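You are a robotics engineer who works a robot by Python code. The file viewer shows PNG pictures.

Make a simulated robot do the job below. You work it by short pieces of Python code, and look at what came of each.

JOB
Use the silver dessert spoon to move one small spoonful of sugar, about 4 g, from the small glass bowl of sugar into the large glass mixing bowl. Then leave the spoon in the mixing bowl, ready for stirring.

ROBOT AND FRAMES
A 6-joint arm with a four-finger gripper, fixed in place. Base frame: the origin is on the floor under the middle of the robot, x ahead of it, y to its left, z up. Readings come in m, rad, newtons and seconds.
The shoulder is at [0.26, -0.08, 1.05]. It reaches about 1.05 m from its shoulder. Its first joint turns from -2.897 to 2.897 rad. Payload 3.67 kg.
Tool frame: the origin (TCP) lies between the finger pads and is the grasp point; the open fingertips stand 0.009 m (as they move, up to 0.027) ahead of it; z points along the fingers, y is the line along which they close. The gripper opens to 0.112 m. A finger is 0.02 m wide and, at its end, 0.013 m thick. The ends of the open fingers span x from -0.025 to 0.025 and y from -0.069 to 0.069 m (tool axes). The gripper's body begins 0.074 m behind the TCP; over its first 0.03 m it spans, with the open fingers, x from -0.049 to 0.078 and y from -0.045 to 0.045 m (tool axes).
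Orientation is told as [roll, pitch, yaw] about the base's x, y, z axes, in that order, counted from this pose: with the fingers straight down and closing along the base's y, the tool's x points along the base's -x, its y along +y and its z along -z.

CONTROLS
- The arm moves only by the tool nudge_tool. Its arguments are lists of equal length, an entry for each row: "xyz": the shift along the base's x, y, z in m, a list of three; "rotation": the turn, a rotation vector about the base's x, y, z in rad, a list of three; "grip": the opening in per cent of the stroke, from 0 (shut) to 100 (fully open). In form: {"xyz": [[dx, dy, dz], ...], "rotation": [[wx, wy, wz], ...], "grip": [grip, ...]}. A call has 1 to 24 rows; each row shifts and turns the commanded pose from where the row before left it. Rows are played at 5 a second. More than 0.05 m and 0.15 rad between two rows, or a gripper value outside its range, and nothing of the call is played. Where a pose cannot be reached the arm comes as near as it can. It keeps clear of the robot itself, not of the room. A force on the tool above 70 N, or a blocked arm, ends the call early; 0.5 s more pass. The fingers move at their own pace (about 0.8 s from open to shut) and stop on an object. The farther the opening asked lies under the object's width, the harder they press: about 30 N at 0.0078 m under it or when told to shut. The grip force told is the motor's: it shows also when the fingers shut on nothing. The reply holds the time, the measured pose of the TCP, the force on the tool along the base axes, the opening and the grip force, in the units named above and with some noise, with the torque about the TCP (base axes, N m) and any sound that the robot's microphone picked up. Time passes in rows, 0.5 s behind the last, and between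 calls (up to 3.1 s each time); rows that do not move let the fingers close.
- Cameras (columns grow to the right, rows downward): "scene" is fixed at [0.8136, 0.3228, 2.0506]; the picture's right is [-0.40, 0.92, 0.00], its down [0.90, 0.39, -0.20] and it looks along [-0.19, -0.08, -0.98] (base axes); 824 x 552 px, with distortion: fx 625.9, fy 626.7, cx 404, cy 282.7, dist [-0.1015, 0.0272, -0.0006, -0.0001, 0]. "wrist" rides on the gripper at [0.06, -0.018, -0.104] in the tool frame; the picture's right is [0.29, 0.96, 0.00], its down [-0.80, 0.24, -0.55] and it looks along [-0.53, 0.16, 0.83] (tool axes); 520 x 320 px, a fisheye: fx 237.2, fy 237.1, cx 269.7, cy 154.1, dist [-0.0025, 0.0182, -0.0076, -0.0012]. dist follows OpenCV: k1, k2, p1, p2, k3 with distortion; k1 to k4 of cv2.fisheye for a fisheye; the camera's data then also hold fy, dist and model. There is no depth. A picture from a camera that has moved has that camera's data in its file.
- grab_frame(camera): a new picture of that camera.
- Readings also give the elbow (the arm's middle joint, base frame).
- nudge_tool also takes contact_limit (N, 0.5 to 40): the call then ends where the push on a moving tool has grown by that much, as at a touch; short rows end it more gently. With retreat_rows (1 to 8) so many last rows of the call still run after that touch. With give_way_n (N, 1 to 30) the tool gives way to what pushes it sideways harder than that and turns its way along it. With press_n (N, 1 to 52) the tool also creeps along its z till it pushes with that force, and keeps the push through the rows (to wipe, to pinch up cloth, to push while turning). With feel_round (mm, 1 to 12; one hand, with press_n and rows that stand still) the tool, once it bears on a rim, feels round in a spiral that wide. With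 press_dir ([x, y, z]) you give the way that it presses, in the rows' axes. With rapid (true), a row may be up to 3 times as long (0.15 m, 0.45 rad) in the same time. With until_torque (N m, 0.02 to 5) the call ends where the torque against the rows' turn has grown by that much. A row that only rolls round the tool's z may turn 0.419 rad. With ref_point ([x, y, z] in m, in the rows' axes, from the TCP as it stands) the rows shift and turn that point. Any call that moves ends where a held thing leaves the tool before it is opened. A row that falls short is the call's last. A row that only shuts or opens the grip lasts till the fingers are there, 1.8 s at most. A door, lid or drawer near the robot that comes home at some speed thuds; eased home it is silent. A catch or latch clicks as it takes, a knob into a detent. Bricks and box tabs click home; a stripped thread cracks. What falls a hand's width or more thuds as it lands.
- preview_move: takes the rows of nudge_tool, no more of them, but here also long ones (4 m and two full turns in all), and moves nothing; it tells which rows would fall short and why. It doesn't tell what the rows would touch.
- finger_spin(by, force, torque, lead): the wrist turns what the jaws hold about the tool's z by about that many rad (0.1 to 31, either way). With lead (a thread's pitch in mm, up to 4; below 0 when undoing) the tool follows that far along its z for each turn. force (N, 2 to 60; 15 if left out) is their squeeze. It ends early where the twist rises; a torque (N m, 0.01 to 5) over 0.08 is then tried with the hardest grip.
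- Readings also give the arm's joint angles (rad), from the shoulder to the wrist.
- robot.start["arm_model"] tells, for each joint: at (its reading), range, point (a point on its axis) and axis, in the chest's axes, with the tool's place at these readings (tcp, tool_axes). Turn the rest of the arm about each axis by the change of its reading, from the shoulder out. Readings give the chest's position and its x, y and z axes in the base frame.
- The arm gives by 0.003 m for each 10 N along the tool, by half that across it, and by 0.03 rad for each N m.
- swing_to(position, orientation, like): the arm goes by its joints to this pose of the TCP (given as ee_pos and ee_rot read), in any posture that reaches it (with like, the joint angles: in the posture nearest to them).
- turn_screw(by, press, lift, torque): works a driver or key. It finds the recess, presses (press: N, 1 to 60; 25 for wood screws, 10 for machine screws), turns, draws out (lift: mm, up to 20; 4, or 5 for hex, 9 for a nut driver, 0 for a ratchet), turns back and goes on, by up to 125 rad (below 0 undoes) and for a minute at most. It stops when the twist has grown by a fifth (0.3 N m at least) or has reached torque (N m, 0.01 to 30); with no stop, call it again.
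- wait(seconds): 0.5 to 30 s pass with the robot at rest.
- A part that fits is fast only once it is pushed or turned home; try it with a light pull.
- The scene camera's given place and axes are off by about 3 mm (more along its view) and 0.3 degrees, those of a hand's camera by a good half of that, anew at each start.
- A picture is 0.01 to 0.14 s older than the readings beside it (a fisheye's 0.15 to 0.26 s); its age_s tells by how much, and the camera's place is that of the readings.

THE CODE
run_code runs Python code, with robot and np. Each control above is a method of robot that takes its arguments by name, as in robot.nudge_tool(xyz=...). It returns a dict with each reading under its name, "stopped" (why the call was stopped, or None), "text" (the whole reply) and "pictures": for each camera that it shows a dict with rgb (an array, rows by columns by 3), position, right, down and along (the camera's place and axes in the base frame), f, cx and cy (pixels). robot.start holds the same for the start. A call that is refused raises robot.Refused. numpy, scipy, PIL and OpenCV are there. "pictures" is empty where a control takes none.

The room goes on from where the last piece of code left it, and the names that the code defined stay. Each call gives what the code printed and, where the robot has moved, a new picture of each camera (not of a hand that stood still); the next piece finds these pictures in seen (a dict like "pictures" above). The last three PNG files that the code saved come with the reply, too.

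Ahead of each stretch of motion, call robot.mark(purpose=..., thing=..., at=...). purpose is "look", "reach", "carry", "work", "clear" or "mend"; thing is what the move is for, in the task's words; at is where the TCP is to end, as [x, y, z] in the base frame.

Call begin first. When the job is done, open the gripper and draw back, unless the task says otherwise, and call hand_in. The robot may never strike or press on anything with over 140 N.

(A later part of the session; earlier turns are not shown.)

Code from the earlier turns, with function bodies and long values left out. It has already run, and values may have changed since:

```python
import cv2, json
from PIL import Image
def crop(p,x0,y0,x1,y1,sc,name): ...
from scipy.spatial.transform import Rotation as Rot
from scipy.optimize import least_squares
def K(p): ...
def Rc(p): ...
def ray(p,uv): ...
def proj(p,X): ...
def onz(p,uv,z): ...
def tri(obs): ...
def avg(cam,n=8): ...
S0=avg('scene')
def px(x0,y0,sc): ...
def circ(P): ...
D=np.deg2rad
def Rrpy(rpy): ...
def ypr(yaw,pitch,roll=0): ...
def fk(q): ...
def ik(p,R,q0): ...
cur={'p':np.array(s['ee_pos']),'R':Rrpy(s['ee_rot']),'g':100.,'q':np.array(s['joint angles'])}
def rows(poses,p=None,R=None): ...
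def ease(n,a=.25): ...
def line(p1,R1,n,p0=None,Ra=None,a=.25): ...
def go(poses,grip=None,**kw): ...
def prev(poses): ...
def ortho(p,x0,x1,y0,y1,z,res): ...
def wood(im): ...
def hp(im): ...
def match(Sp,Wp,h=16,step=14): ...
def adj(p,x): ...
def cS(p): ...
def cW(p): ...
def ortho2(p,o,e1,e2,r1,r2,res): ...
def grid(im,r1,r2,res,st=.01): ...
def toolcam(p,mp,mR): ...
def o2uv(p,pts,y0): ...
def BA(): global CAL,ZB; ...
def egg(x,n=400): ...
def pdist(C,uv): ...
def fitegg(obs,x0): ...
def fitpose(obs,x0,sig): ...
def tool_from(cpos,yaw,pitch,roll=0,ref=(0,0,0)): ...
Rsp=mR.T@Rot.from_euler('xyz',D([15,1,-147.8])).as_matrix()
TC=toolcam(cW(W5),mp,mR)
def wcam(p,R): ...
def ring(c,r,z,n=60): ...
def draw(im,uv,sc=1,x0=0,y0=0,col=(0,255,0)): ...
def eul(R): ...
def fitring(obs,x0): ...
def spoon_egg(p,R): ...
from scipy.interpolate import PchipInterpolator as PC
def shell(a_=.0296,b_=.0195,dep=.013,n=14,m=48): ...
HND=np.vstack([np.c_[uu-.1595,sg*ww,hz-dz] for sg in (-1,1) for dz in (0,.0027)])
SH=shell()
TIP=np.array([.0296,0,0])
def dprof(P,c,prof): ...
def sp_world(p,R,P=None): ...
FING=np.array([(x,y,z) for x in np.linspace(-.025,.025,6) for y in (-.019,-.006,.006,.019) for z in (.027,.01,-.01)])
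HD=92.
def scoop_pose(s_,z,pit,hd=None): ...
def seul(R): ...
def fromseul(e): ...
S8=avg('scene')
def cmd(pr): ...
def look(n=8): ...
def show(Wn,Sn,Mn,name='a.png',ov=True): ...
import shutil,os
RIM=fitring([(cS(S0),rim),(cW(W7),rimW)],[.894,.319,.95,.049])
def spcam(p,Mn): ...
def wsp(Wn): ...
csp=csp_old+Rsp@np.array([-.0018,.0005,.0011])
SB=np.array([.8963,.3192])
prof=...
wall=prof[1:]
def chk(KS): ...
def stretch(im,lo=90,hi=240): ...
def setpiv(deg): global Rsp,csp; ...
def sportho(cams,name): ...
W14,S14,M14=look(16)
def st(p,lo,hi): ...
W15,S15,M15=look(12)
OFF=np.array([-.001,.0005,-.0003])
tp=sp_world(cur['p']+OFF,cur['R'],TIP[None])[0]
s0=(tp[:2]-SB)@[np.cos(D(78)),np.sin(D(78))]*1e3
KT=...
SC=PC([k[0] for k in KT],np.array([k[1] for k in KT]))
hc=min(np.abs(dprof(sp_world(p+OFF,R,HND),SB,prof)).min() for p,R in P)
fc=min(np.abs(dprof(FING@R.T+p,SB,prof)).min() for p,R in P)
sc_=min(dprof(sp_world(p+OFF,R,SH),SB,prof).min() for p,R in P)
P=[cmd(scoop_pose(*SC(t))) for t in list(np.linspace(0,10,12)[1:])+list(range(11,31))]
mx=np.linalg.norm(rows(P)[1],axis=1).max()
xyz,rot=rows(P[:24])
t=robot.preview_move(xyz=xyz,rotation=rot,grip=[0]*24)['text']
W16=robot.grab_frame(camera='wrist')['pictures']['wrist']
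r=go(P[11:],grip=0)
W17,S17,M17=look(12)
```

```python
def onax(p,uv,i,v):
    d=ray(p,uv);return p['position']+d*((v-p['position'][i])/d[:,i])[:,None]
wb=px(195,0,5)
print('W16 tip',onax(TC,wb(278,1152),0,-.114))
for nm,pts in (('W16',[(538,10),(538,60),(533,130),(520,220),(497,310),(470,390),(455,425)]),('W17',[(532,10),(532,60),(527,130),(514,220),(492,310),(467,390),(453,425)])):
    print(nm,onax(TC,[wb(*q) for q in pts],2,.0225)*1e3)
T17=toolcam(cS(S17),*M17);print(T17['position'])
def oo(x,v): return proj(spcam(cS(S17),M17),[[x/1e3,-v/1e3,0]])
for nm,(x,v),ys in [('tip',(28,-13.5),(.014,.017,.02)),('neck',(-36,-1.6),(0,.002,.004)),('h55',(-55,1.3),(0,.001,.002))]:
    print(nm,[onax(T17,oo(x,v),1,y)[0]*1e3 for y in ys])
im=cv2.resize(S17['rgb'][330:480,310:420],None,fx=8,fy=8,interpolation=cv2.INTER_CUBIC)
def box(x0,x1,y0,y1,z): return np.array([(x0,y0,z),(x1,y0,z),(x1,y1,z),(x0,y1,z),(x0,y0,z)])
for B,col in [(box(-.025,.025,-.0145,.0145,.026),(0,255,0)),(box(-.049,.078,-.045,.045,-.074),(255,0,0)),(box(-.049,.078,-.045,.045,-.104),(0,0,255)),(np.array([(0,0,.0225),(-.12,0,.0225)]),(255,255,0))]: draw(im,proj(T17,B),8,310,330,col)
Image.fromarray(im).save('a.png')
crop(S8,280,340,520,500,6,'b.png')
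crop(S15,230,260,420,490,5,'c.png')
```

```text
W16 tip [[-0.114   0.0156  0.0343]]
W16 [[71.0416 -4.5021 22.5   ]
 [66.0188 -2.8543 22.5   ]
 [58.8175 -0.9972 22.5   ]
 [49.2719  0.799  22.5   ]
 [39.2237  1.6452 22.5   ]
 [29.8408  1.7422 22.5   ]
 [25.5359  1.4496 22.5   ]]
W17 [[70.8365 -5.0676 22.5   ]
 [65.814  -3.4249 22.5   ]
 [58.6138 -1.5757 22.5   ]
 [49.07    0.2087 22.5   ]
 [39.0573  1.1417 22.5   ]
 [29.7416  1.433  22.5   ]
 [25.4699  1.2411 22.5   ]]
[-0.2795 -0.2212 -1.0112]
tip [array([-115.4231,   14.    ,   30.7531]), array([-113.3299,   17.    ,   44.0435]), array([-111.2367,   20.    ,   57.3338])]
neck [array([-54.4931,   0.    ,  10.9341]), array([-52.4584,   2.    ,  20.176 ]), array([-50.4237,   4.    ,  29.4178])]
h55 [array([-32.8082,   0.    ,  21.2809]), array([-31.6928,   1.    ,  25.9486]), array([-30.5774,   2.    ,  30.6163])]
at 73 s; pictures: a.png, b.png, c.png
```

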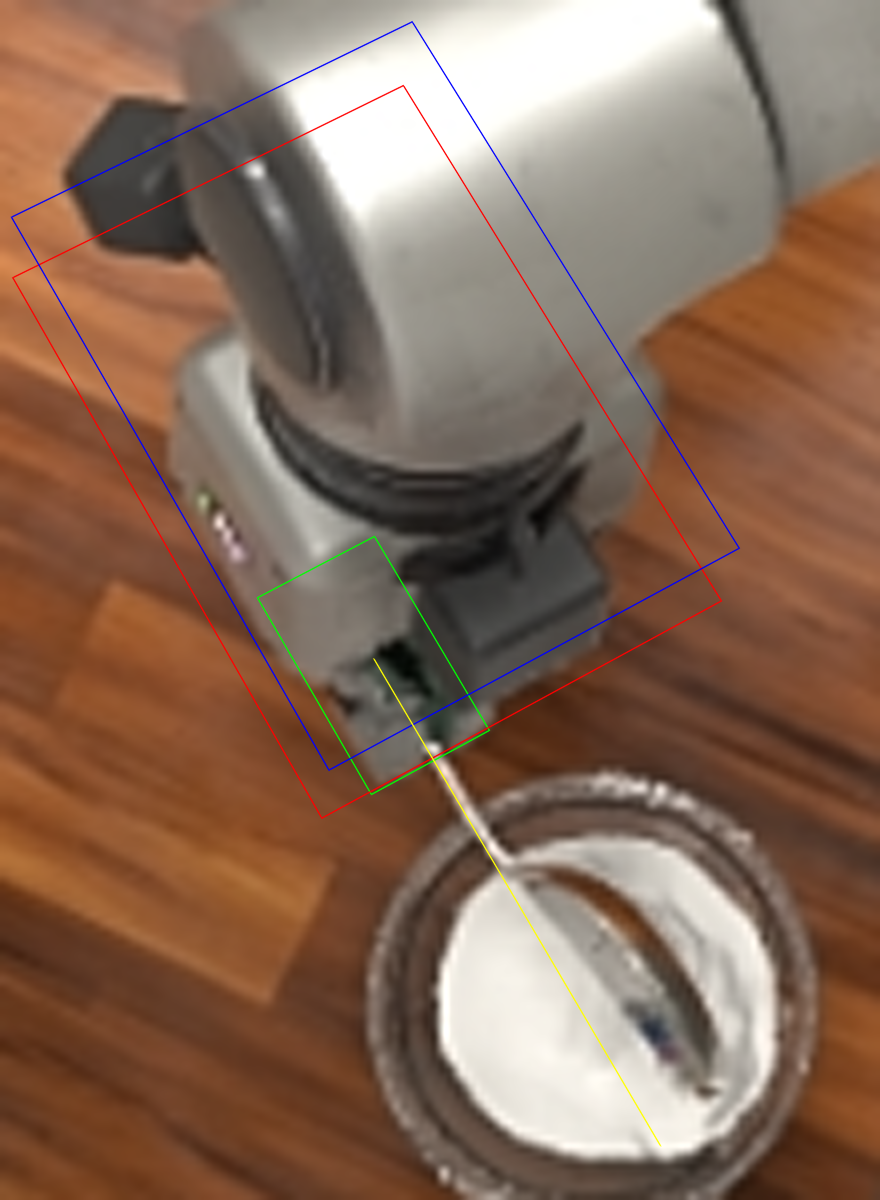

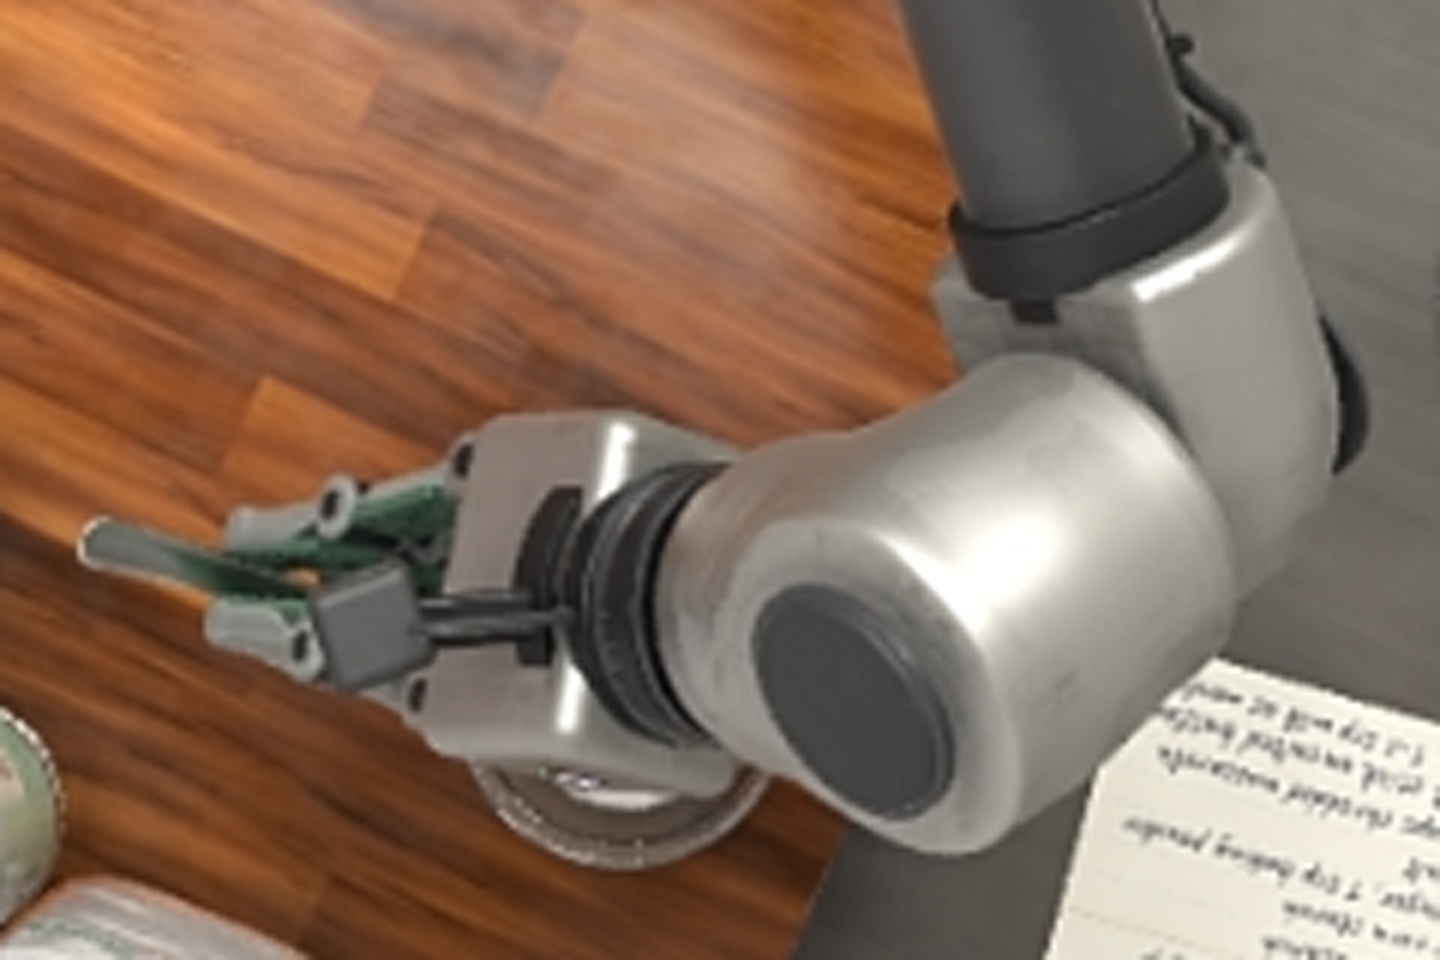

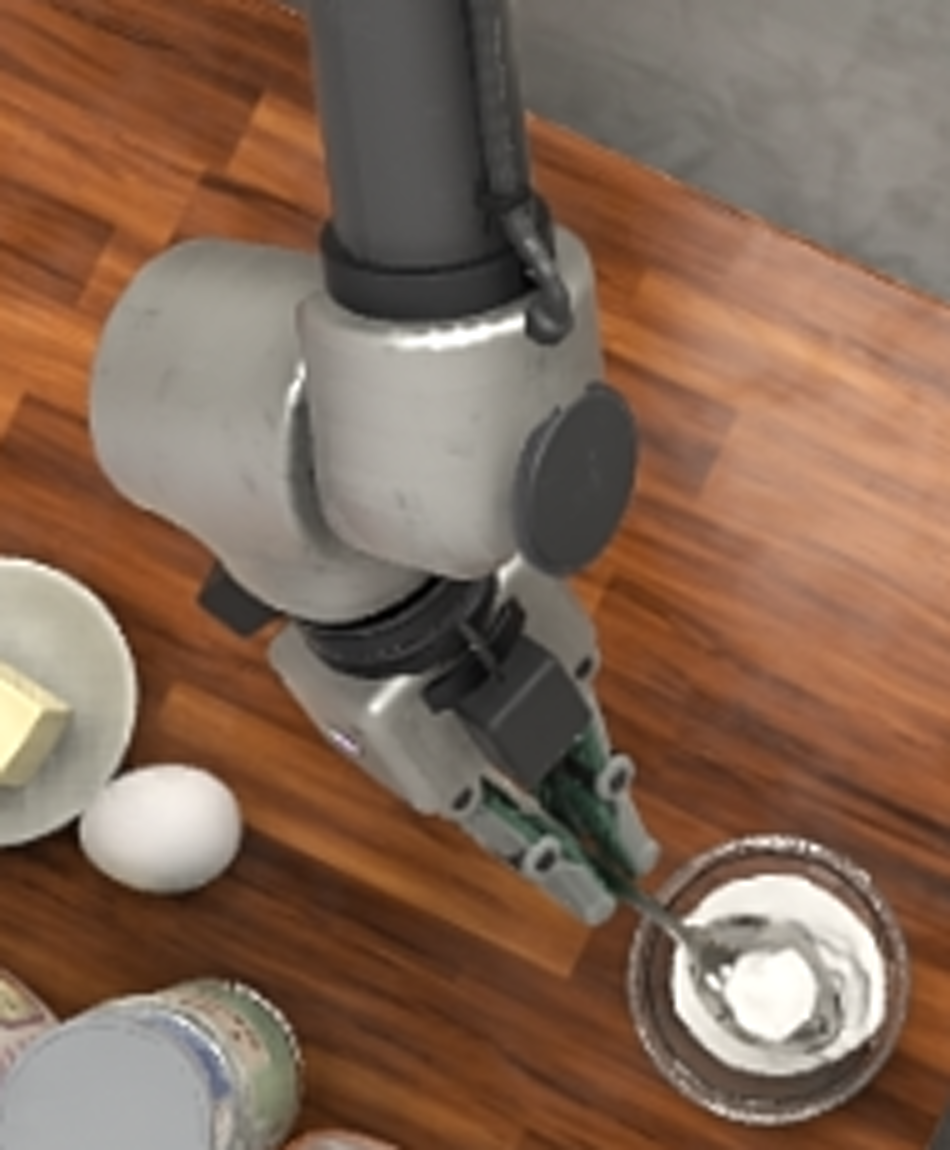

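```python
import time
def setflat(tip,beta,gam=0,roll=0):
    global csp,Rsp
    b_=D(beta);R=np.array([(-np.cos(b_),np.sin(b_),0),(0,0,-1),(-np.sin(b_),-np.cos(b_),0)]).T
    Rsp=Rot.from_rotvec([0,-D(gam),0]).as_matrix()@R@Rot.from_rotvec([D(roll),0,0]).as_matrix();csp=np.array(tip)-Rsp@TIP
setflat((-.115,.0155,.023),11.7)
SH=shell(dep=.012);SP=np.vstack([SH,HND])
print(sp_world(np.zeros(3),np.eye(3),HND[:50:7]))
FING=np.array([(x,sg*y,z) for x in np.linspace(-.025,.025,6) for sg in (-1,1) for y,z in ((.0145,.027),(.015,.01),(.024,-.015),(.026,-.025),(.033,-.05))])
BODY=np.array([(x,y,z) for x in (-.033,0,.033) for y in (-.046,.046) for z in (-.066,-.1,-.145)]+[(-.052,y,z) for y in (-.02,.02) for z in (-.09,-.14)]+[(.08,y,z) for y in (-.04,.003) for z in (-.095,-.13)])
def wristpts(q):
    p,R,pts=fk(q);Wc=pts[5];q2=q.copy();q2[5]+=.01;R2=fk(q2)[1];ax=Rot.from_matrix(R2@R.T).as_rotvec();ax/=np.linalg.norm(ax)
    u1=R[:,2];u2=np.cross(ax,u1);t=np.linspace(0,2*np.pi,24)
    return np.vstack([Wc+ax*o+rr*(np.outer(np.cos(t),u1)+np.outer(np.sin(t),u2)) for o,rr in ((-.042,.04),(0,.047),(.035,.048),(.07,.048),(.105,.044),(.118,.03))])
def ground(P): 
    dx=np.maximum(.643-P[:,0],0);dy=np.maximum(P[:,1]-.402,0);dh=np.hypot(dx,dy);dz=P[:,2]-.9015
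    return np.minimum(np.where(dh>0,np.hypot(dh,np.maximum(dz,0)),dz),P[:,2]-.863).min()
def scoop_pose(s_,z,pit,hd=None,roll=0,lat=0):
    hd=HD if hd is None else hd
    h=np.array([np.cos(D(hd)),np.sin(D(hd))]);l=np.array([-h[1],h[0]]);return tool_from(np.r_[SB+h*s_/1000+l*lat/1000,z],hd,pit,roll,TIP)
qn=np.array([-.85,.9,0,1.9,-.9,-1.3,0.]);qf=np.array([-.7,.9,0,1.9,-2.3,1.3,0.])
for nm,q0 in (('neg',qn),('flip',qf),('flip2',qf*[1,1,1,1,-1,1,1])):
  for hd in (75,90,100):
    q=q0
    for k in ((-15,.908,68),(2,.9075,47),(19,.9084,33),(28,.914,26),(33,.922,22),(34,.94,13),(30,.975,0)):
        p,R=scoop_pose(*k,hd=hd,roll=9);q,e=ik(p,R,q);q[4]=(q[4]+np.pi)%(2*np.pi)-np.pi;q[6]=(q[6]+np.pi)%(2*np.pi)-np.pi
        print(nm,hd,k,q.round(2),round(e,3),'body %.0f wrist %.0f fing %.0f'%(ground(BODY@R.T+p)*1e3,ground(wristpts(q))*1e3,np.abs(dprof(FING@R.T+p,SB,prof)).min()*1e3),fk(q)[2][5].round(3))
```

```text
[[ 0.0733 -0.0077  0.028 ]
 [ 0.0548 -0.0046  0.0287]
 [ 0.0361 -0.003   0.029 ]
 [ 0.017  -0.0028  0.0282]
 [-0.0022 -0.003   0.0273]
 [-0.0214 -0.0034  0.0264]
 [-0.0402 -0.0022  0.0258]
 [-0.0583  0.003   0.027 ]]
neg 75 (-15, 0.908, 68) [-0.82  0.78  0.    1.93 -1.86  1.38  0.17] 0.0 body 63 wrist 51 fing 42 [0.64  0.359 1.027]
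neg 75 (2, 0.9075, 47) [-0.8   0.77  0.    2.   -1.91  1.33  0.6 ] 0.0 body 38 wrist 48 fing 28 [0.634 0.335 1.014]
neg 75 (19, 0.9084, 33) [-0.79  0.79  0.    2.01 -1.95  1.3   0.88] 0.0 body 20 wrist 37 fing 16 [0.632 0.328 0.999]
neg 75 (28, 0.914, 26) [-0.78  0.8   0.    2.02 -1.96  1.29  1.01] 0.0 body 16 wrist 33 fing 11 [0.632 0.326 0.994]
neg 75 (33, 0.922, 22) [-0.78  0.8   0.    2.02 -1.97  1.28  1.08] 0.0 body 19 wrist 34 fing 7 [0.631 0.326 0.995]
neg 75 (34, 0.94, 13) [-0.77  0.78  0.    2.04 -2.01  1.27  1.26] 0.0 body 24 wrist 37 fing 8 [0.629 0.317 0.998]
neg 75 (30, 0.975, 0) [-0.75  0.75  0.    2.08 -2.07  1.25  1.5 ] 0.0 body 28 wrist 48 fing 17 [0.625 0.303 1.007]
neg 90 (-15, 0.908, 68) [-0.69  0.71  0.    2.06 -2.25  1.27  0.3 ] 0.0 body 63 wrist 56 fing 42 [0.639 0.291 1.027]
neg 90 (2, 0.9075, 47) [-0.65  0.72  0.    2.11 -2.33  1.24  0.72] 0.0 body 38 wrist 48 fing 28 [0.639 0.266 1.014]
neg 90 (19, 0.9084, 33) [-0.63  0.75  0.    2.11 -2.38  1.23  1.  ] 0.0 body 20 wrist 36 fing 16 [0.639 0.259 0.999]
neg 90 (28, 0.914, 26) [-0.63  0.75  0.    2.11 -2.4   1.22  1.13] 0.0 body 16 wrist 32 fing 11 [0.639 0.257 0.994]
neg 90 (33, 0.922, 22) [-0.63  0.75  0.    2.11 -2.41  1.21  1.2 ] 0.0 body 19 wrist 33 fing 7 [0.639 0.257 0.995]
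neg 90 (34, 0.94, 13) [-0.61  0.74  0.    2.13 -2.45  1.2   1.37] 0.0 body 24 wrist 36 fing 8 [0.639 0.248 0.998]
neg 90 (30, 0.975, 0) [-0.58  0.71  0.    2.15 -2.52  1.18  1.61] 0.0 body 28 wrist 46 fing 17 [0.639 0.233 1.007]
neg 100 (-15, 0.908, 68) [-0.59  0.69  0.    2.1  -2.54  1.21  0.39] 0.0 body 63 wrist 63 fing 42 [0.648 0.247 1.027]
neg 100 (2, 0.9075, 47) [-0.54  0.7   0.    2.12 -2.63  1.18  0.79] 0.0 body 38 wrist 53 fing 28 [0.652 0.222 1.014]
neg 100 (19, 0.9084, 33) [-0.52  0.73  0.    2.12 -2.68  1.18  1.06] 0.0 body 20 wrist 40 fing 16 [0.653 0.215 0.999]
neg 100 (28, 0.914, 26) [-0.51  0.74  0.    2.12 -2.7   1.17  1.2 ] 0.0 body 16 wrist 36 fing 11 [0.653 0.214 0.994]
neg 100 (33, 0.922, 22) [-0.51  0.74  0.    2.12 -2.71  1.16  1.27] 0.0 body 19 wrist 38 fing 7 [0.653 0.213 0.995]
neg 100 (34, 0.94, 13) [-0.49  0.73  0.    2.12 -2.76  1.15  1.44] 0.0 body 24 wrist 41 fing 8 [0.655 0.204 0.998]
neg 100 (30, 0.975, 0) [-0.46  0.7   0.    2.13 -2.83  1.12  1.68] 0.0 body 28 wrist 52 fing 17 [0.657 0.19  1.007]
flip 75 (-15, 0.908, 68) [-0.82  0.78  0.    1.93 -1.86  1.38  0.17] 0.0 body 63 wrist 51 fing 42 [0.64  0.359 1.027]
flip 75 (2, 0.9075, 47) [-0.8   0.77  0.    2.   -1.91  1.33  0.6 ] 0.0 body 38 wrist 48 fing 28 [0.634 0.335 1.014]
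flip 75 (19, 0.9084, 33) [-0.79  0.79  0.    2.01 -1.95  1.3   0.88] 0.0 body 20 wrist 37 fing 16 [0.632 0.328 0.999]
flip 75 (28, 0.914, 26) [-0.78  0.8   0.    2.02 -1.96  1.29  1.01] 0.0 body 16 wrist 33 fing 11 [0.632 0.326 0.994]
flip 75 (33, 0.922, 22) [-0.78  0.8   0.    2.02 -1.97  1.28  1.08] 0.0 body 19 wrist 34 fing 7 [0.631 0.326 0.995]
flip 75 (34, 0.94, 13) [-0.77  0.78  0.    2.04 -2.01  1.27  1.26] 0.0 body 24 wrist 37 fing 8 [0.629 0.317 0.998]
flip 75 (30, 0.975, 0) [-0.75  0.75  0.    2.08 -2.07  1.25  1.5 ] 0.0 body 28 wrist 48 fing 17 [0.625 0.303 1.007]
flip 90 (-15, 0.908, 68) [-0.69  0.71  0.    2.06 -2.25  1.27  0.3 ] 0.0 body 63 wrist 56 fing 42 [0.639 0.291 1.027]
flip 90 (2, 0.9075, 47) [-0.65  0.72  0.    2.11 -2.33  1.24  0.72] 0.0 body 38 wrist 48 fing 28 [0.639 0.266 1.014]
flip 90 (19, 0.9084, 33) [-0.63  0.75  0.    2.11 -2.38  1.23  1.  ] 0.0 body 20 wrist 36 fing 16 [0.639 0.259 0.999]
flip 90 (28, 0.914, 26) [-0.63  0.75  0.    2.11 -2.4   1.22  1.13] 0.0 body 16 wrist 32 fing 11 [0.639 0.257 0.994]
flip 90 (33, 0.922, 22) [-0.63  0.75  0.    2.11 -2.41  1.21  1.2 ] 0.0 body 19 wrist 33 fing 7 [0.639 0.257 0.995]
flip 90 (34, 0.94, 13) [-0.61  0.74  0.    2.13 -2.45  1.2   1.37] 0.0 body 24 wrist 36 fing 8 [0.639 0.248 0.998]
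flip 90 (30, 0.975, 0) [-0.58  0.71  0.    2.15 -2.52  1.18  1.61] 0.0 body 28 wrist 46 fing 17 [0.639 0.233 1.007]
flip 100 (-15, 0.908, 68) [-0.59  0.69  0.    2.1  -2.54  1.21  0.39] 0.0 body 63 wrist 63 fing 42 [0.648 0.247 1.027]
flip 100 (2, 0.9075, 47) [-0.54  0.7   0.    2.12 -2.63  1.18  0.79] 0.0 body 38 wrist 53 fing 28 [0.652 0.222 1.014]
flip 100 (19, 0.9084, 33) [-0.52  0.73  0.    2.12 -2.68  1.18  1.06] 0.0 body 20 wrist 40 fing 16 [0.653 0.215 0.999]
flip 100 (28, 0.914, 26) [-0.51  0.74  0.    2.12 -2.7   1.17  1.2 ] 0.0 body 16 wrist 36 fing 11 [0.653 0.214 0.994]
flip 100 (33, 0.922, 22) [-0.51  0.74  0.    2.12 -2.71  1.16  1.27] 0.0 body 19 wrist 38 fing 7 [0.653 0.213 0.995]
flip 100 (34, 0.94, 13) [-0.49  0.73  0.    2.12 -2.76  1.15  1.44] 0.0 body 24 wrist 41 fing 8 [0.655 0.204 0.998]
flip 100 (30, 0.975, 0) [-0.46  0.7   0.    2.13 -2.83  1.12  1.68] 0.0 body 28 wrist 52 fing 17 [0.657 0.19  1.007]
flip2 75 (-15, 0.908, 68) [-0.82  0.78  0.    1.93 -1.86  1.38  0.17] 0.0 body 63 wrist 51 fing 42 [0.64  0.359 1.027]
flip2 75 (2, 0.9075, 47) [-0.8   0.77  0.    2.   -1.91  1.33  0.6 ] 0.0 body 38 wrist 48 fing 28 [0.634 0.335 1.014]
flip2 75 (19, 0.9084, 33) [-0.79  0.79  0.    2.01 -1.95  1.3   0.88] 0.0 body 20 wrist 37 fing 16 [0.632 0.328 0.999]
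flip2 75 (28, 0.914, 26) [-0.78  0.8   0.    2.02 -1.96  1.29  1.01] 0.0 body 16 wrist 33 fing 11 [0.632 0.326 0.994]
flip2 75 (33, 0.922, 22) [-0.78  0.8   0.    2.02 -1.97  1.28  1.08] 0.0 body 19 wrist 34 fing 7 [0.631 0.326 0.995]
flip2 75 (34, 0.94, 13) [-0.77  0.78  0.    2.04 -2.01  1.27  1.26] 0.0 body 24 wrist 37 fing 8 [0.629 0.317 0.998]
flip2 75 (30, 0.975, 0) [-0.75  0.75  0.    2.08 -2.07  1.25  1.5 ] 0.0 body 28 wrist 48 fing 17 [0.625 0.303 1.007]
flip2 90 (-15, 0.908, 68) [-0.69  0.71  0.    2.06 -2.25  1.27  0.3 ] 0.0 body 63 wrist 56 fing 42 [0.639 0.291 1.027]
flip2 90 (2, 0.9075, 47) [-0.65  0.72  0.    2.11 -2.33  1.24  0.72] 0.0 body 38 wrist 48 fing 28 [0.639 0.266 1.014]
flip2 90 (19, 0.9084, 33) [-0.63  0.75  0.    2.11 -2.38  1.23  1.  ] 0.0 body 20 wrist 36 fing 16 [0.639 0.259 0.999]
flip2 90 (28, 0.914, 26) [-0.63  0.75  0.    2.11 -2.4   1.22  1.13] 0.0 body 16 wrist 32 fing 11 [0.639 0.257 0.994]
flip2 90 (33, 0.922, 22) [-0.63  0.75  0.    2.11 -2.41  1.21  1.2 ] 0.0 body 19 wrist 33 fing 7 [0.639 0.257 0.995]
flip2 90 (34, 0.94, 13) [-0.61  0.74  0.    2.13 -2.45  1.2   1.37] 0.0 body 24 wrist 36 fing 8 [0.639 0.248 0.998]
flip2 90 (30, 0.975, 0) [-0.58  0.71  0.    2.15 -2.52  1.18  1.61] 0.0 body 28 wrist 46 fing 17 [0.639 0.233 1.007]
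flip2 100 (-15, 0.908, 68) [-0.59  0.69  0.    2.1  -2.54  1.21  0.39] 0.0 body 63 wrist 63 fing 42 [0.648 0.247 1.027]
flip2 100 (2, 0.9075, 47) [-0.54  0.7   0.    2.12 -2.63  1.18  0.79] 0.0 body 38 wrist 53 fing 28 [0.652 0.222 1.014]
flip2 100 (19, 0.9084, 33) [-0.52  0.73  0.    2.12 -2.68  1.18  1.06] 0.0 body 20 wrist 40 fing 16 [0.653 0.215 0.999]
flip2 100 (28, 0.914, 26) [-0.51  0.74  0.    2.12 -2.7   1.17  1.2 ] 0.0 body 16 wrist 36 fing 11 [0.653 0.214 0.994]
flip2 100 (33, 0.922, 22) [-0.51  0.74  0.    2.12 -2.71  1.16  1.27] 0.0 body 19 wrist 38 fing 7 [0.653 0.213 0.995]
flip2 100 (34, 0.94, 13) [-0.49  0.73  0.    2.12 -2.76  1.15  1.44] 0.0 body 24 wrist 41 fing 8 [0.655 0.204 0.998]
flip2 100 (30, 0.975, 0) [-0.46  0.7   0.    2.13 -2.83  1.12  1.68] 0.0 body 28 wrist 52 fing 17 [0.657 0.19  1.007]
at 73 s; pictures: none, as the robot has not moved
```

```python
src='''
import numpy as np,pickle,sys
from scipy.spatial import cKDTree
from scipy.interpolate import PchipInterpolator as PC
from scipy.spatial.transform import Rotation as Rot
# mm, origin: bowl axis, z=0 at 0.900; x along base x
prof=np.array([(-5,5.3),(19,5.3),(23,6.8),(26.5,9.),(30.2,12.8),(34.3,18),(37.5,24),(40,30),(43,38),(44.5,44),(46,120)])
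gr=np.arange(0,60,.25);gz=np.arange(-5,125,.25);Q=np.stack(np.meshgrid(gr,gz,indexing='ij'),-1).reshape(-1,2)
A=prof[:-1];B=prof[1:]-A;d=Q[:,None]-A;t=np.clip((d*B).sum(2)/(B*B).sum(1),0,1);e=d-t[...,None]*B;n=np.linalg.norm(e,axis=2);i=n.argmin(1);k=np.arange(len(Q))
sg=np.sign(B[i,0]*e[k,i,1]-B[i,1]*e[k,i,0]);BP=(Q-e[k,i]).reshape(len(gr),len(gz),2);BN=(e[k,i]/np.maximum(n[k,i],1e-6)[:,None]*sg[:,None]).reshape(len(gr),len(gz),2)
P=[]
for rho in np.linspace(0,1,110):
    t=np.linspace(0,2*np.pi,int(20+500*rho));kk=np.sin(np.deg2rad(50))
    z=-9.*(np.sqrt(1-(rho*kk)**2)-np.sqrt(1-kk*kk))/(1-np.sqrt(1-kk*kk))-1.
    P.append(np.c_[28.8*rho*np.cos(t),18.7*rho*np.sin(t)*(1-.15*rho*np.cos(t)),z+0*t])
SHL=np.vstack(P);TH=1.
import os
o0=np.array([-36,-26,-16.]);sh=(145,105,43)
if os.path.exists('spn.npy'): SPN=np.load('spn.npy')
else:
    G=np.stack(np.meshgrid(*[o0[a]+.5*np.arange(sh[a]) for a in range(3)],indexing='ij'),-1).reshape(-1,3);dd,ii=cKDTree(SHL).query(G);SPN=np.c_[SHL[ii],(G-SHL[ii])/np.maximum(dd,1e-6)[:,None]].reshape(*sh,6);np.save('spn.npy',SPN)
dt=3e-4;kn=6e5;cn=350;kt=4e5
def fric(n,ov,vr,H,mu):
    vn=np.einsum('ij,ij->i',vr,n);fn=np.maximum(kn*ov-cn*vn,0);vt=vr-vn[:,None]*n
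    H=H-np.einsum('ij,ij->i',H,n)[:,None]*n+vt*dt;ft=-kt*H-100*vt;m=np.sqrt(np.einsum('ij,ij->i',ft,ft));s=np.minimum(1,mu*fn/np.maximum(m,1e-9))
    return fn[:,None]*n+ft*s[:,None],H*s[:,None]
def pose(k):
    s,z,pit,hd,roll,lat=k;R=Rot.from_euler('xyz',[roll,pit,hd],degrees=True).as_matrix();h=np.deg2rad(hd)
    return np.array([s*np.cos(h)-lat*np.sin(h),s*np.sin(h)+lat*np.cos(h),(z-.9)*1e3])-R[:,0]*29.6,R
def run(X,r,KT,T,mu=.27,muw=.45,mus=.55):
    X=X.copy();N=len(X);V=np.zeros_like(X);keys=np.zeros(0,int);H=np.zeros((0,3));HB=np.zeros_like(X);HS=np.zeros_like(X);ns=int(T/dt)
    if KT is not None:
        f=PC([k[0] for k in KT],np.array([k[1] for k in KT]));ts=np.linspace(0,KT[-1][0],201);ps=[pose(k) for k in f(ts)]
        Cs=np.array([p[0] for p in ps]);Rs=np.array([p[1] for p in ps])
    X0=X+9
    for it in range(ns):
        if it%4==0 and np.abs(X-X0).max()>.4:
            pr=cKDTree(X).query_pairs(2*r.max()+.6,output_type='ndarray');pr=pr[np.linalg.norm(X[pr[:,0]]-X[pr[:,1]],axis=1)<r[pr].sum(1)+.8];nk=np.sort(pr[:,0]*N+pr[:,1]);I,J=nk//N,nk%N;Hn=np.zeros((len(nk),3))
            _,a,b=np.intersect1d(nk,keys,assume_unique=True,return_indices=True);Hn[a]=H[b];H=Hn;keys=nk;X0=X.copy();rs=r[I]+r[J]
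        d=X.take(I,0)-X.take(J,0);L=np.sqrt(np.einsum('ij,ij->i',d,d));c=np.flatnonzero(L<rs);i,j=I[c],J[c]
        f_,h=fric(d.take(c,0)/L[c,None],rs[c]-L[c],V.take(i,0)-V.take(j,0),H.take(c,0),mu);H[:]=0;H[c]=h
        F=np.stack([np.bincount(i,f_[:,a],N)-np.bincount(j,f_[:,a],N) for a in range(3)],1).astype(float);F[:,2]-=9810
        rr=np.maximum(np.hypot(X[:,0],X[:,1]),1e-6);a=np.clip((rr*4+.5).astype(int),0,len(gr)-1);b=np.clip(((X[:,2]+5)*4+.5).astype(int),0,len(gz)-1);bp=BP[a,b];bn=BN[a,b]
        ov=r-((rr-bp[:,0])*bn[:,0]+(X[:,2]-bp[:,1])*bn[:,1]);c=np.flatnonzero(ov>0)
        f_,h=fric(np.c_[X[c,:2]/rr[c,None]*bn[c,:1],bn[c,1]],ov[c],V[c],HB[c],muw);HB[:]=0;HB[c]=h;F[c]+=f_
        if KT is not None:
            u=it/ns*200;k=int(u);u-=k;C=Cs[k]*(1-u)+Cs[k+1]*u;R=Rs[k]*(1-u)+Rs[k+1]*u
            Y=(X-C)@R;g=((Y-o0)*2+.5).astype(int);c=np.flatnonzero(((g>0)&(g<sh)).all(1));s=SPN[g[c,0],g[c,1],g[c,2]];ov=r[c]+TH-((Y[c]-s[:,:3])*s[:,3:]).sum(1);m=ov>0;c=c[m]
            vs=((Cs[k+1]-Cs[k])+Y[c]@(Rs[k+1]-Rs[k]).T)*200/T
            f_,h=fric(s[m,3:]@R.T,ov[m],V[c]-vs,HS[c],mus);HS[:]=0;HS[c]=h;F[c]+=f_
        V+=F*dt;V*=1-6*dt;np.clip(V,-300,300,out=V);X+=V*dt
    return X
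def load(X,r): return (4.18879*r[X[:,2]>36]**3).sum()/.56/1e3
if __name__=='__main__':
    for name,start,KT,T in pickle.load(open(sys.argv[1],'rb')):
        if start is None:
            rg=np.random.default_rng(0);G=np.stack(np.meshgrid(np.arange(-42,42,3.05),np.arange(-42,42,3.05),np.arange(7.2,40,3.),indexing='ij'),-1).reshape(-1,3);G[:,:2]+=rg.uniform(-1.5,1.5,(20,2))[((G[:,2]-7)/3).astype(int)]+rg.uniform(-.1,.1,(len(G),2))
            G=G[np.hypot(G[:,0],G[:,1])<np.interp(G[:,2]-1.5,prof[1:,1],prof[1:,0])-1.5];G=G[np.argsort(G[:,2]+rg.uniform(0,1,len(G)))][:1750];X=G;r=rg.uniform(1.2,1.5,len(G))
        else: X,r=pickle.load(open(start+'.pk','rb'))
        X=run(X,r,KT,T);pickle.dump((X,r),open(name+'.pk','wb'));print(name,round(load(X,r),2),flush=True)
'''
open('mygrains.py','w').write(src)
import pickle,subprocess,sys
def job(tag,L):
    pickle.dump(L,open(tag+'.job','wb'));return subprocess.Popen([sys.executable,'mygrains.py',tag+'.job'],stdout=open(tag+'.out','w'),stderr=subprocess.STDOUT,env=dict(os.environ,OMP_NUM_THREADS='1',OPENBLAS_NUM_THREADS='1'))
k1=[(t,(s_-2.5,z+.0015,p_,92,0,1)) for t,(s_,z,p_) in [(0,(-7,.935,50)),(2,(-4.5,.918,50)),(4,(0.5,.9097,47.5)),(7,(10,.9092,40)),(10,(19,.9105,32)),(13,(26,.915,26)),(16,(31,.923,19)),(19,(33,.936,11)),(22,(32,.955,3))]]
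k2=[(t,(s_,z,p_,92,0,1)) for t,(s_,z,p_) in [(0,(29.5,.9565,3)),(3,(16,.950,19)),(5,(7,.935,34)),(7,(-2,.922,47)),(9,(-4,.914,50)),(12,(1,.9075,47.4)),(15,(8,.9075,41)),(18,(14,.9077,36.5)),(20,(19,.9084,33)),(22,(23.5,.9102,29.5)),(24,(28,.914,25.3)),(26,(32,.920,20.3)),(28,(34.5,.928,14.8)),(30,(35,.940,7)),(33,(32,.956,0))]]
k3=[(0,(32,.956,0,92,0,1)),(5,(21,.952,17,56,0,0)),(8,(15,.94,30,47,75,10)),(12,(10,.914,40,50,75,10)),(16,(18,.916,30,52,75,8)),(20,(27,.921,22,52,75,7)),(24,(33,.932,12,52,75,7)),(28,(32,.96,0,57,75,7))]
pj=job('h',[('g0',None,None,.5),('g1','g0',k1,2.2),('g2','g1',k2,3.3),('g3','g2',k3,2.2)]);t0=time.time()
try: pj.wait(55)
except Exception as e: print('still running')
print(time.time()-t0,open('h.out').read())
```

```text
32.79199266433716 g0 0.0
g1 1.46
g2 3.43
g3 0.09
at 73 s; pictures: none, as the robot has not moved
```

```python
def hmap(name):
    X,r=pickle.load(open(name+'.pk','rb'));m=X[:,2]<36;X,r=X[m],r[m];g=np.arange(-45,45,1.);U,V=np.meshgrid(g,g,indexing='ij');H=np.zeros_like(U)
    for x,rr in zip(X,r): H=np.maximum(H,np.where((U-x[0])**2+(V-x[1])**2<4,x[2]+.6*rr,0))
    return H
Hs=[hmap(n_) for n_ in ('g0','g1','g2','g3')];print(Hs[0][25:65,25:65].mean())
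Image.fromarray(cv2.applyColorMap(cv2.resize(np.clip((np.hstack(Hs)-5)/22*255,0,255).astype(np.uint8),None,fx=4,fy=4),cv2.COLORMAP_JET)[...,::-1]).save('a.png')
ex_=[(19,.9084,33),(23.5,.9102,29.5),(28,.914,25.3),(32,.920,20.3),(34.5,.928,14.8),(35,.940,7),(32,.956,0)]
cand={'a':[(-2,.93,50),(-3,.916,50),(1,.9075,47.4),(8,.9075,41),(14,.9077,36.5)]+ex_,
'b':[(-20,.93,70),(-19,.916,70),(-15,.9075,67),(-7,.9075,57),(1,.9075,47.4),(8,.9075,41),(14,.9077,36.5)]+ex_,
'c':[(-13,.93,60),(-12,.916,60),(-8,.9075,58),(1,.9075,47.4),(8,.9075,41),(14,.9077,36.5)]+ex_}
L=[('%s%d'%(n_,hd),'g3',[(i,(*k,hd,9,0)) for i,k in enumerate(ks)],len(ks)*.22) for n_,ks in cand.items() for hd in (90,72)]
p1_,p2_=job('j1',L[::2]),job('j2',L[1::2]);p1_.wait(70);p2_.wait(20);print(open('j1.out').read(),open('j2.out').read())
```

```text
17.264510443953622
a90 2.63
b90 4.07
c90 3.46
 a72 2.6
b72 4.06
c72 3.47
at 73 s; pictures: a.png
```

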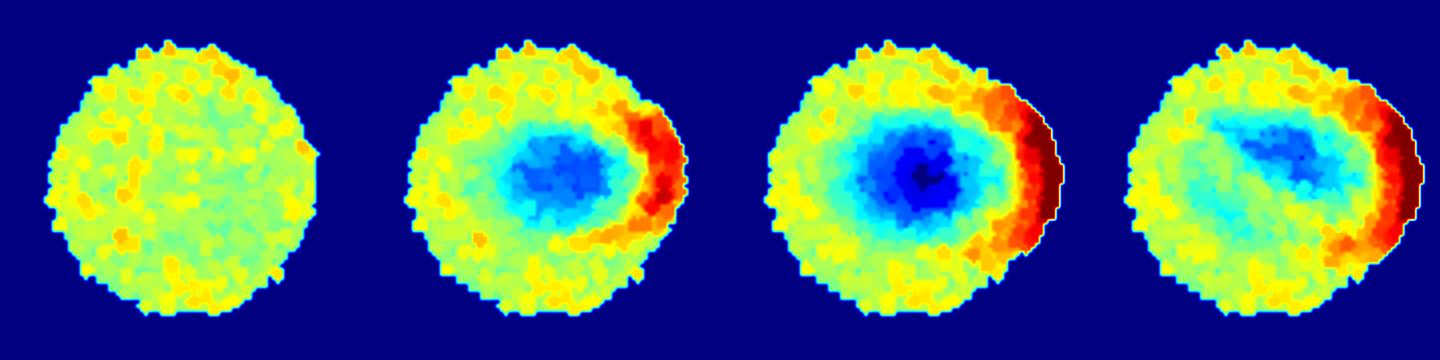

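```python
stA=[(-25,.93,80),(-24.5,.917,80),(-21,.9087,77),(-15,.9075,68),(-7,.9075,57),(1,.9075,47.4),(8,.9075,41),(14,.9077,36.5)]
stB=[(-25,.93,80),(-24.5,.917,80),(-21,.9087,79),(-13,.9075,76),(-4,.9075,68),(5,.9075,56),(11,.9075,45),(15,.9077,37)]
ex2=[(20,.9084,32),(25,.9105,28),(29.5,.9143,24),(33.5,.920,19),(36.5,.927,13.5),(38,.938,6),(34,.956,0)]
def mk(ks,hd,lat0,lat1=0): return [(i,(*k,hd,9,np.interp(k[0],[-25,-10,10,30],[lat0*.7,lat0,lat0,lat1]))) for i,k in enumerate(ks)]
L=[(n_,'g3',K_,len(K_)*.22) for n_,K_ in [('A0',mk(stA+ex_,85,0)),('A6',mk(stA+ex_,85,-6)),('B0',mk(stB+ex_,85,0)),('B6',mk(stB+ex_,85,-6)),('A0e',mk(stA+ex2,85,0)),('A6e',mk(stA+ex2,85,-6)),('A10e',mk(stA+ex2,85,-10)),('A6e75',mk(stA+ex2,75,-6))]]
p1_,p2_=job('j1',L[::2]),job('j2',L[1::2]);p1_.wait(100);p2_.wait(20);print(open('j1.out').read(),open('j2.out').read())
```

```text
A0 4.69
B0 4.18
A0e 4.97
A10e 5.22
 A6 4.48
B6 4.2
A6e 5.18
A6e75 5.13
at 73 s; pictures: none, as the robot has not moved
```

```python
# bowl's present place
def bowlshift(Sn):
    A=ortho(cS(S0),.84,.955,.262,.377,.9437,.0005).astype(np.float32);B=ortho(cS(Sn),.84,.955,.262,.377,.9437,.0005).astype(np.float32);return A,B
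def rimfit(Sn,c0,z=.9437,r0=.0484,skip=None):
    p=cS(Sn);f=Sn['rgb'].astype(np.float32);g=f[...,2]/(f[...,0]+5);pts=[]
    for a_ in np.arange(0,360,6):
        rr=np.arange(r0-.005,r0+.005,.0002);X=np.c_[c0[0]+rr*np.cos(D(a_)),c0[1]+rr*np.sin(D(a_)),z+0*rr];uv=proj(p,X).astype(np.float32)
        v=cv2.remap(g,uv[None,:,0],uv[None,:,1],cv2.INTER_CUBIC)[0];dv=-np.gradient(cv2.GaussianBlur(v[None],(0,0),2)[0]);pts.append(X[dv.argmax(),:2])
    pts=np.array(pts);o=least_squares(lambda x:(np.linalg.norm(pts-x[:2],axis=1)-x[2])/.0005,np.r_[c0,r0],loss='cauchy',x_scale=.001);return o.x
rf0=rimfit(S0,RIM[:2]);print(rf0,rimfit(S14,RIM[:2]),rimfit(S17,RIM[:2]))
SB=np.array([.8963,.3194])+(rimfit(S17,RIM[:2])-rf0)[:2];print(SB)
HD=80.
def chk2(P,q):
    for p,R in P:
        q,e=ik(p,R,q);Sw=sp_world(p,R,SH);wp=wristpts(q)
        print(q.round(2),round(e,3),'shell %.1f hnd %.1f fing %.0f body %.0f wrist %.0f mix %.0f xmax %.3f low %.4f'%(np.abs(dprof(Sw,SB,wall)).min()*1e3,np.abs(dprof(sp_world(p,R,HND),SB,prof)).min()*1e3,np.abs(dprof(FING@R.T+p,SB,prof)).min()*1e3,ground(BODY@R.T+p)*1e3,ground(wp)*1e3,(np.linalg.norm(wp[:,:2]-[.664,.598],axis=1).min()-.114)*1e3,sp_world(p,R)[:,0].max(),Sw[:,2].min()))
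def tipline(p1,R1,n,lift=0,a=.2,p0=None,Ra=None):
    p0=cur['p'] if p0 is None else p0;Ra=cur['R'] if Ra is None else Ra
    tt=csp+Rsp@TIP;t0=p0+Ra@tt;t1=p1+R1@tt;rv=Rot.from_matrix(R1@Ra.T).as_rotvec();out=[]
    for u in ease(n,a):
        R=Rot.from_rotvec(rv*u).as_matrix()@Ra;out.append((t0+(t1-t0)*u+[0,0,lift*np.sin(np.pi*u)]-R@tt,R))
    return out
PT=tipline(*scoop_pose(-23,.958,80,roll=9,lat=-4),18);print(np.linalg.norm(rows(PT)[1],axis=1).max(),seul(cur['R']),sp_world(cur['p'],cur['R'],TIP[None]))
chk2(PT[1::2],cur['q']);prev(PT)
chk2([scoop_pose(*k[1]) for k in mk(stA+ex2,80,-6)],qf)
```

```text
[0.8962 0.3196 0.0487] [0.8962 0.3193 0.0489] [0.8954 0.3194 0.0489]
[0.8955 0.3192]
0.13381242227713278 [72.3915 -9.0975 67.0866] [[0.8996 0.3499 0.9827]]
[-0.69  0.56  0.    1.68 -0.41  0.67 -0.01] 0.0 shell 28.6 hnd 26.3 fing 23 body 128 wrist 233 mix 142 xmax 0.901 low 0.9594
[-0.71  0.57  0.    1.69 -0.62  0.75  0.03] 0.0 shell 28.5 hnd 34.5 fing 34 body 137 wrist 224 mix 132 xmax 0.902 low 0.9630
[-0.74  0.58  0.    1.7  -0.86  0.84  0.04] 0.0 shell 30.0 hnd 42.0 fing 49 body 139 wrist 210 mix 126 xmax 0.905 low 0.9663
[-0.77  0.59  0.    1.73 -1.08  0.94  0.03] 0.0 shell 32.0 hnd 50.6 fing 63 body 138 wrist 193 mix 118 xmax 0.908 low 0.9675
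[-0.79  0.61  0.    1.77 -1.3   1.03  0.02] 0.0 shell 32.9 hnd 58.6 fing 75 body 136 wrist 171 mix 98 xmax 0.911 low 0.9667
[-0.81  0.64  0.    1.81 -1.51  1.12 -0.01] 0.0 shell 31.9 hnd 65.0 fing 86 body 133 wrist 146 mix 76 xmax 0.913 low 0.9644
[-0.81  0.66  0.    1.87 -1.71  1.22 -0.05] 0.0 shell 29.0 hnd 69.3 fing 93 body 129 wrist 120 mix 67 xmax 0.914 low 0.9616
[-0.8   0.68  0.    1.91 -1.89  1.3  -0.09] 0.0 shell 25.2 hnd 71.1 fing 97 body 121 wrist 98 mix 72 xmax 0.913 low 0.9589
[-0.8   0.69  0.    1.93 -1.95  1.33 -0.11] 0.0 shell 23.7 hnd 71.2 fing 98 body 116 wrist 91 mix 76 xmax 0.913 low 0.9580
every row is in reach
[-0.8   0.74  0.    1.94 -1.96  1.35 -0.06] 0.0 shell 5.5 hnd 43.2 fing 71 body 88 wrist 67 mix 79 xmax 0.913 low 0.9300
[-0.8   0.76  0.    1.93 -1.96  1.36 -0.04] 0.0 shell 2.0 hnd 30.5 fing 58 body 75 wrist 56 mix 78 xmax 0.913 low 0.9170
[-0.79  0.77  0.    1.94 -1.97  1.35  0.03] 0.0 shell 0.8 hnd 21.9 fing 48 body 67 wrist 51 mix 81 xmax 0.914 low 0.9087
[-0.78  0.76  0.    1.98 -1.99  1.33  0.21] 0.0 shell 1.4 hnd 17.0 fing 42 body 63 wrist 51 mix 95 xmax 0.915 low 0.9075
[-0.76  0.75  0.    2.01 -2.02  1.31  0.43] 0.0 shell 2.0 hnd 11.1 fing 35 body 51 wrist 50 mix 110 xmax 0.916 low 0.9075
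[-0.74  0.75  0.    2.04 -2.05  1.29  0.63] 0.0 shell 2.8 hnd 5.5 fing 29 body 39 wrist 45 mix 121 xmax 0.917 low 0.9075
[-0.74  0.76  0.    2.05 -2.07  1.28  0.76] 0.0 shell 4.6 hnd 4.8 fing 23 body 30 wrist 41 mix 126 xmax 0.918 low 0.9071
[-0.73  0.77  0.    2.05 -2.08  1.28  0.85] 0.0 shell 4.7 hnd 4.4 fing 19 body 25 wrist 38 mix 128 xmax 0.917 low 0.9068
[-0.73  0.78  0.    2.06 -2.09  1.27  0.94] 0.0 shell 2.8 hnd 3.0 fing 16 body 19 wrist 35 mix 130 xmax 0.916 low 0.9069
[-0.73  0.78  0.    2.06 -2.1   1.27  1.02] 0.0 shell 2.0 hnd 2.0 fing 13 body 16 wrist 32 mix 131 xmax 0.916 low 0.9083
[-0.73  0.79  0.    2.06 -2.11  1.27  1.1 ] 0.0 shell 1.5 hnd 1.8 fing 11 body 14 wrist 31 mix 132 xmax 0.915 low 0.9112
[-0.73  0.79  0.    2.07 -2.13  1.26  1.19] 0.0 shell 1.6 hnd 1.3 fing 9 body 12 wrist 29 mix 135 xmax 0.915 low 0.9156
[-0.72  0.79  0.    2.07 -2.15  1.26  1.3 ] 0.0 shell 2.1 hnd 0.9 fing 9 body 12 wrist 27 mix 139 xmax 0.916 low 0.9208
[-0.71  0.79  0.    2.08 -2.19  1.25  1.45] 0.0 shell 4.7 hnd 1.0 fing 8 body 6 wrist 25 mix 144 xmax 0.916 low 0.9288
[-0.7   0.77  0.    2.1  -2.22  1.25  1.56] 0.0 shell 15.8 hnd 10.4 fing 6 body 9 wrist 30 mix 153 xmax 0.915 low 0.9439
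at 73 s; pictures: scene, wrist
```

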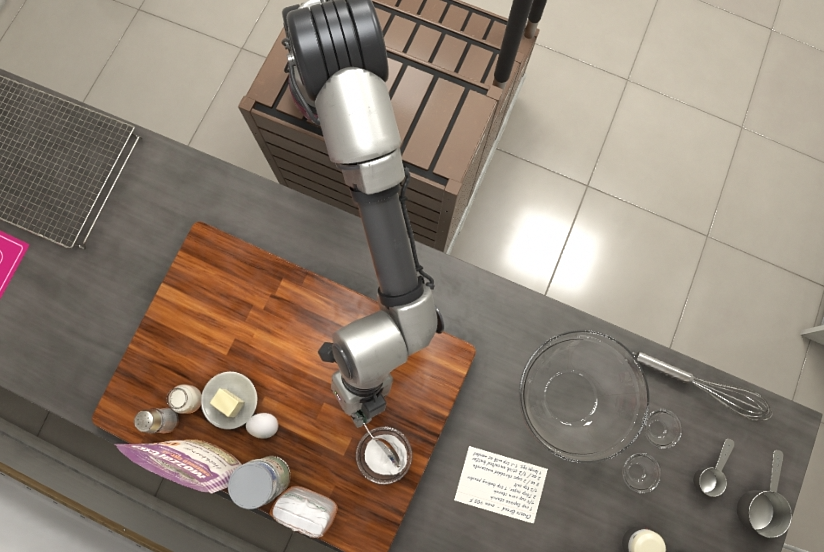

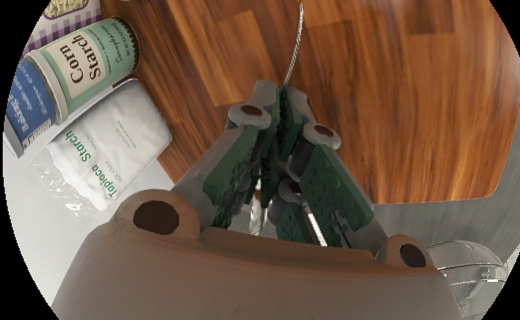

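```python
robot.mark(purpose="mend",thing="silver dessert spoon",at=PT[-1][0].tolist())
r=go(PT,grip=0)
W18,S18,M18=look(12)
show(W18,S18,M18,'a.png');show(W18,S18,M18,'b.png',False)
crop(S18,300,380,430,500,8,'c.png')
```

```text
clock: 77.2
ee_pos: [0.8666, 0.2763, 1.0701]
ee_rot: [-1.492, 1.192, 1.311]
force: [0.9, 0.1, -0.5]
wrist_torque: [-0.02, -0.01, -0.01]
grip_width: 0.0029
grasp_force: 26.8
joint angles: [-0.806, 0.682, 0.0, 1.937, -1.939, 1.335, -0.106]
elbow: [0.4651, 0.1348, 1.3548]
joints allow a turn about the tool's z of: [2.967, -2.793]
chest position: [0.2609, 0.0018, 1.0489]
chest axes: [[1.0, 0.0, -0.0016], [0.0, 1.0, -0.0008], [0.0016, 0.0008, 1.0]]
err [-0.0009  0.0004 -0.0011] [ 0.0017  0.0015 -0.0038]
at 77 s; pictures: scene, wrist, a.png, b.png, c.png
```

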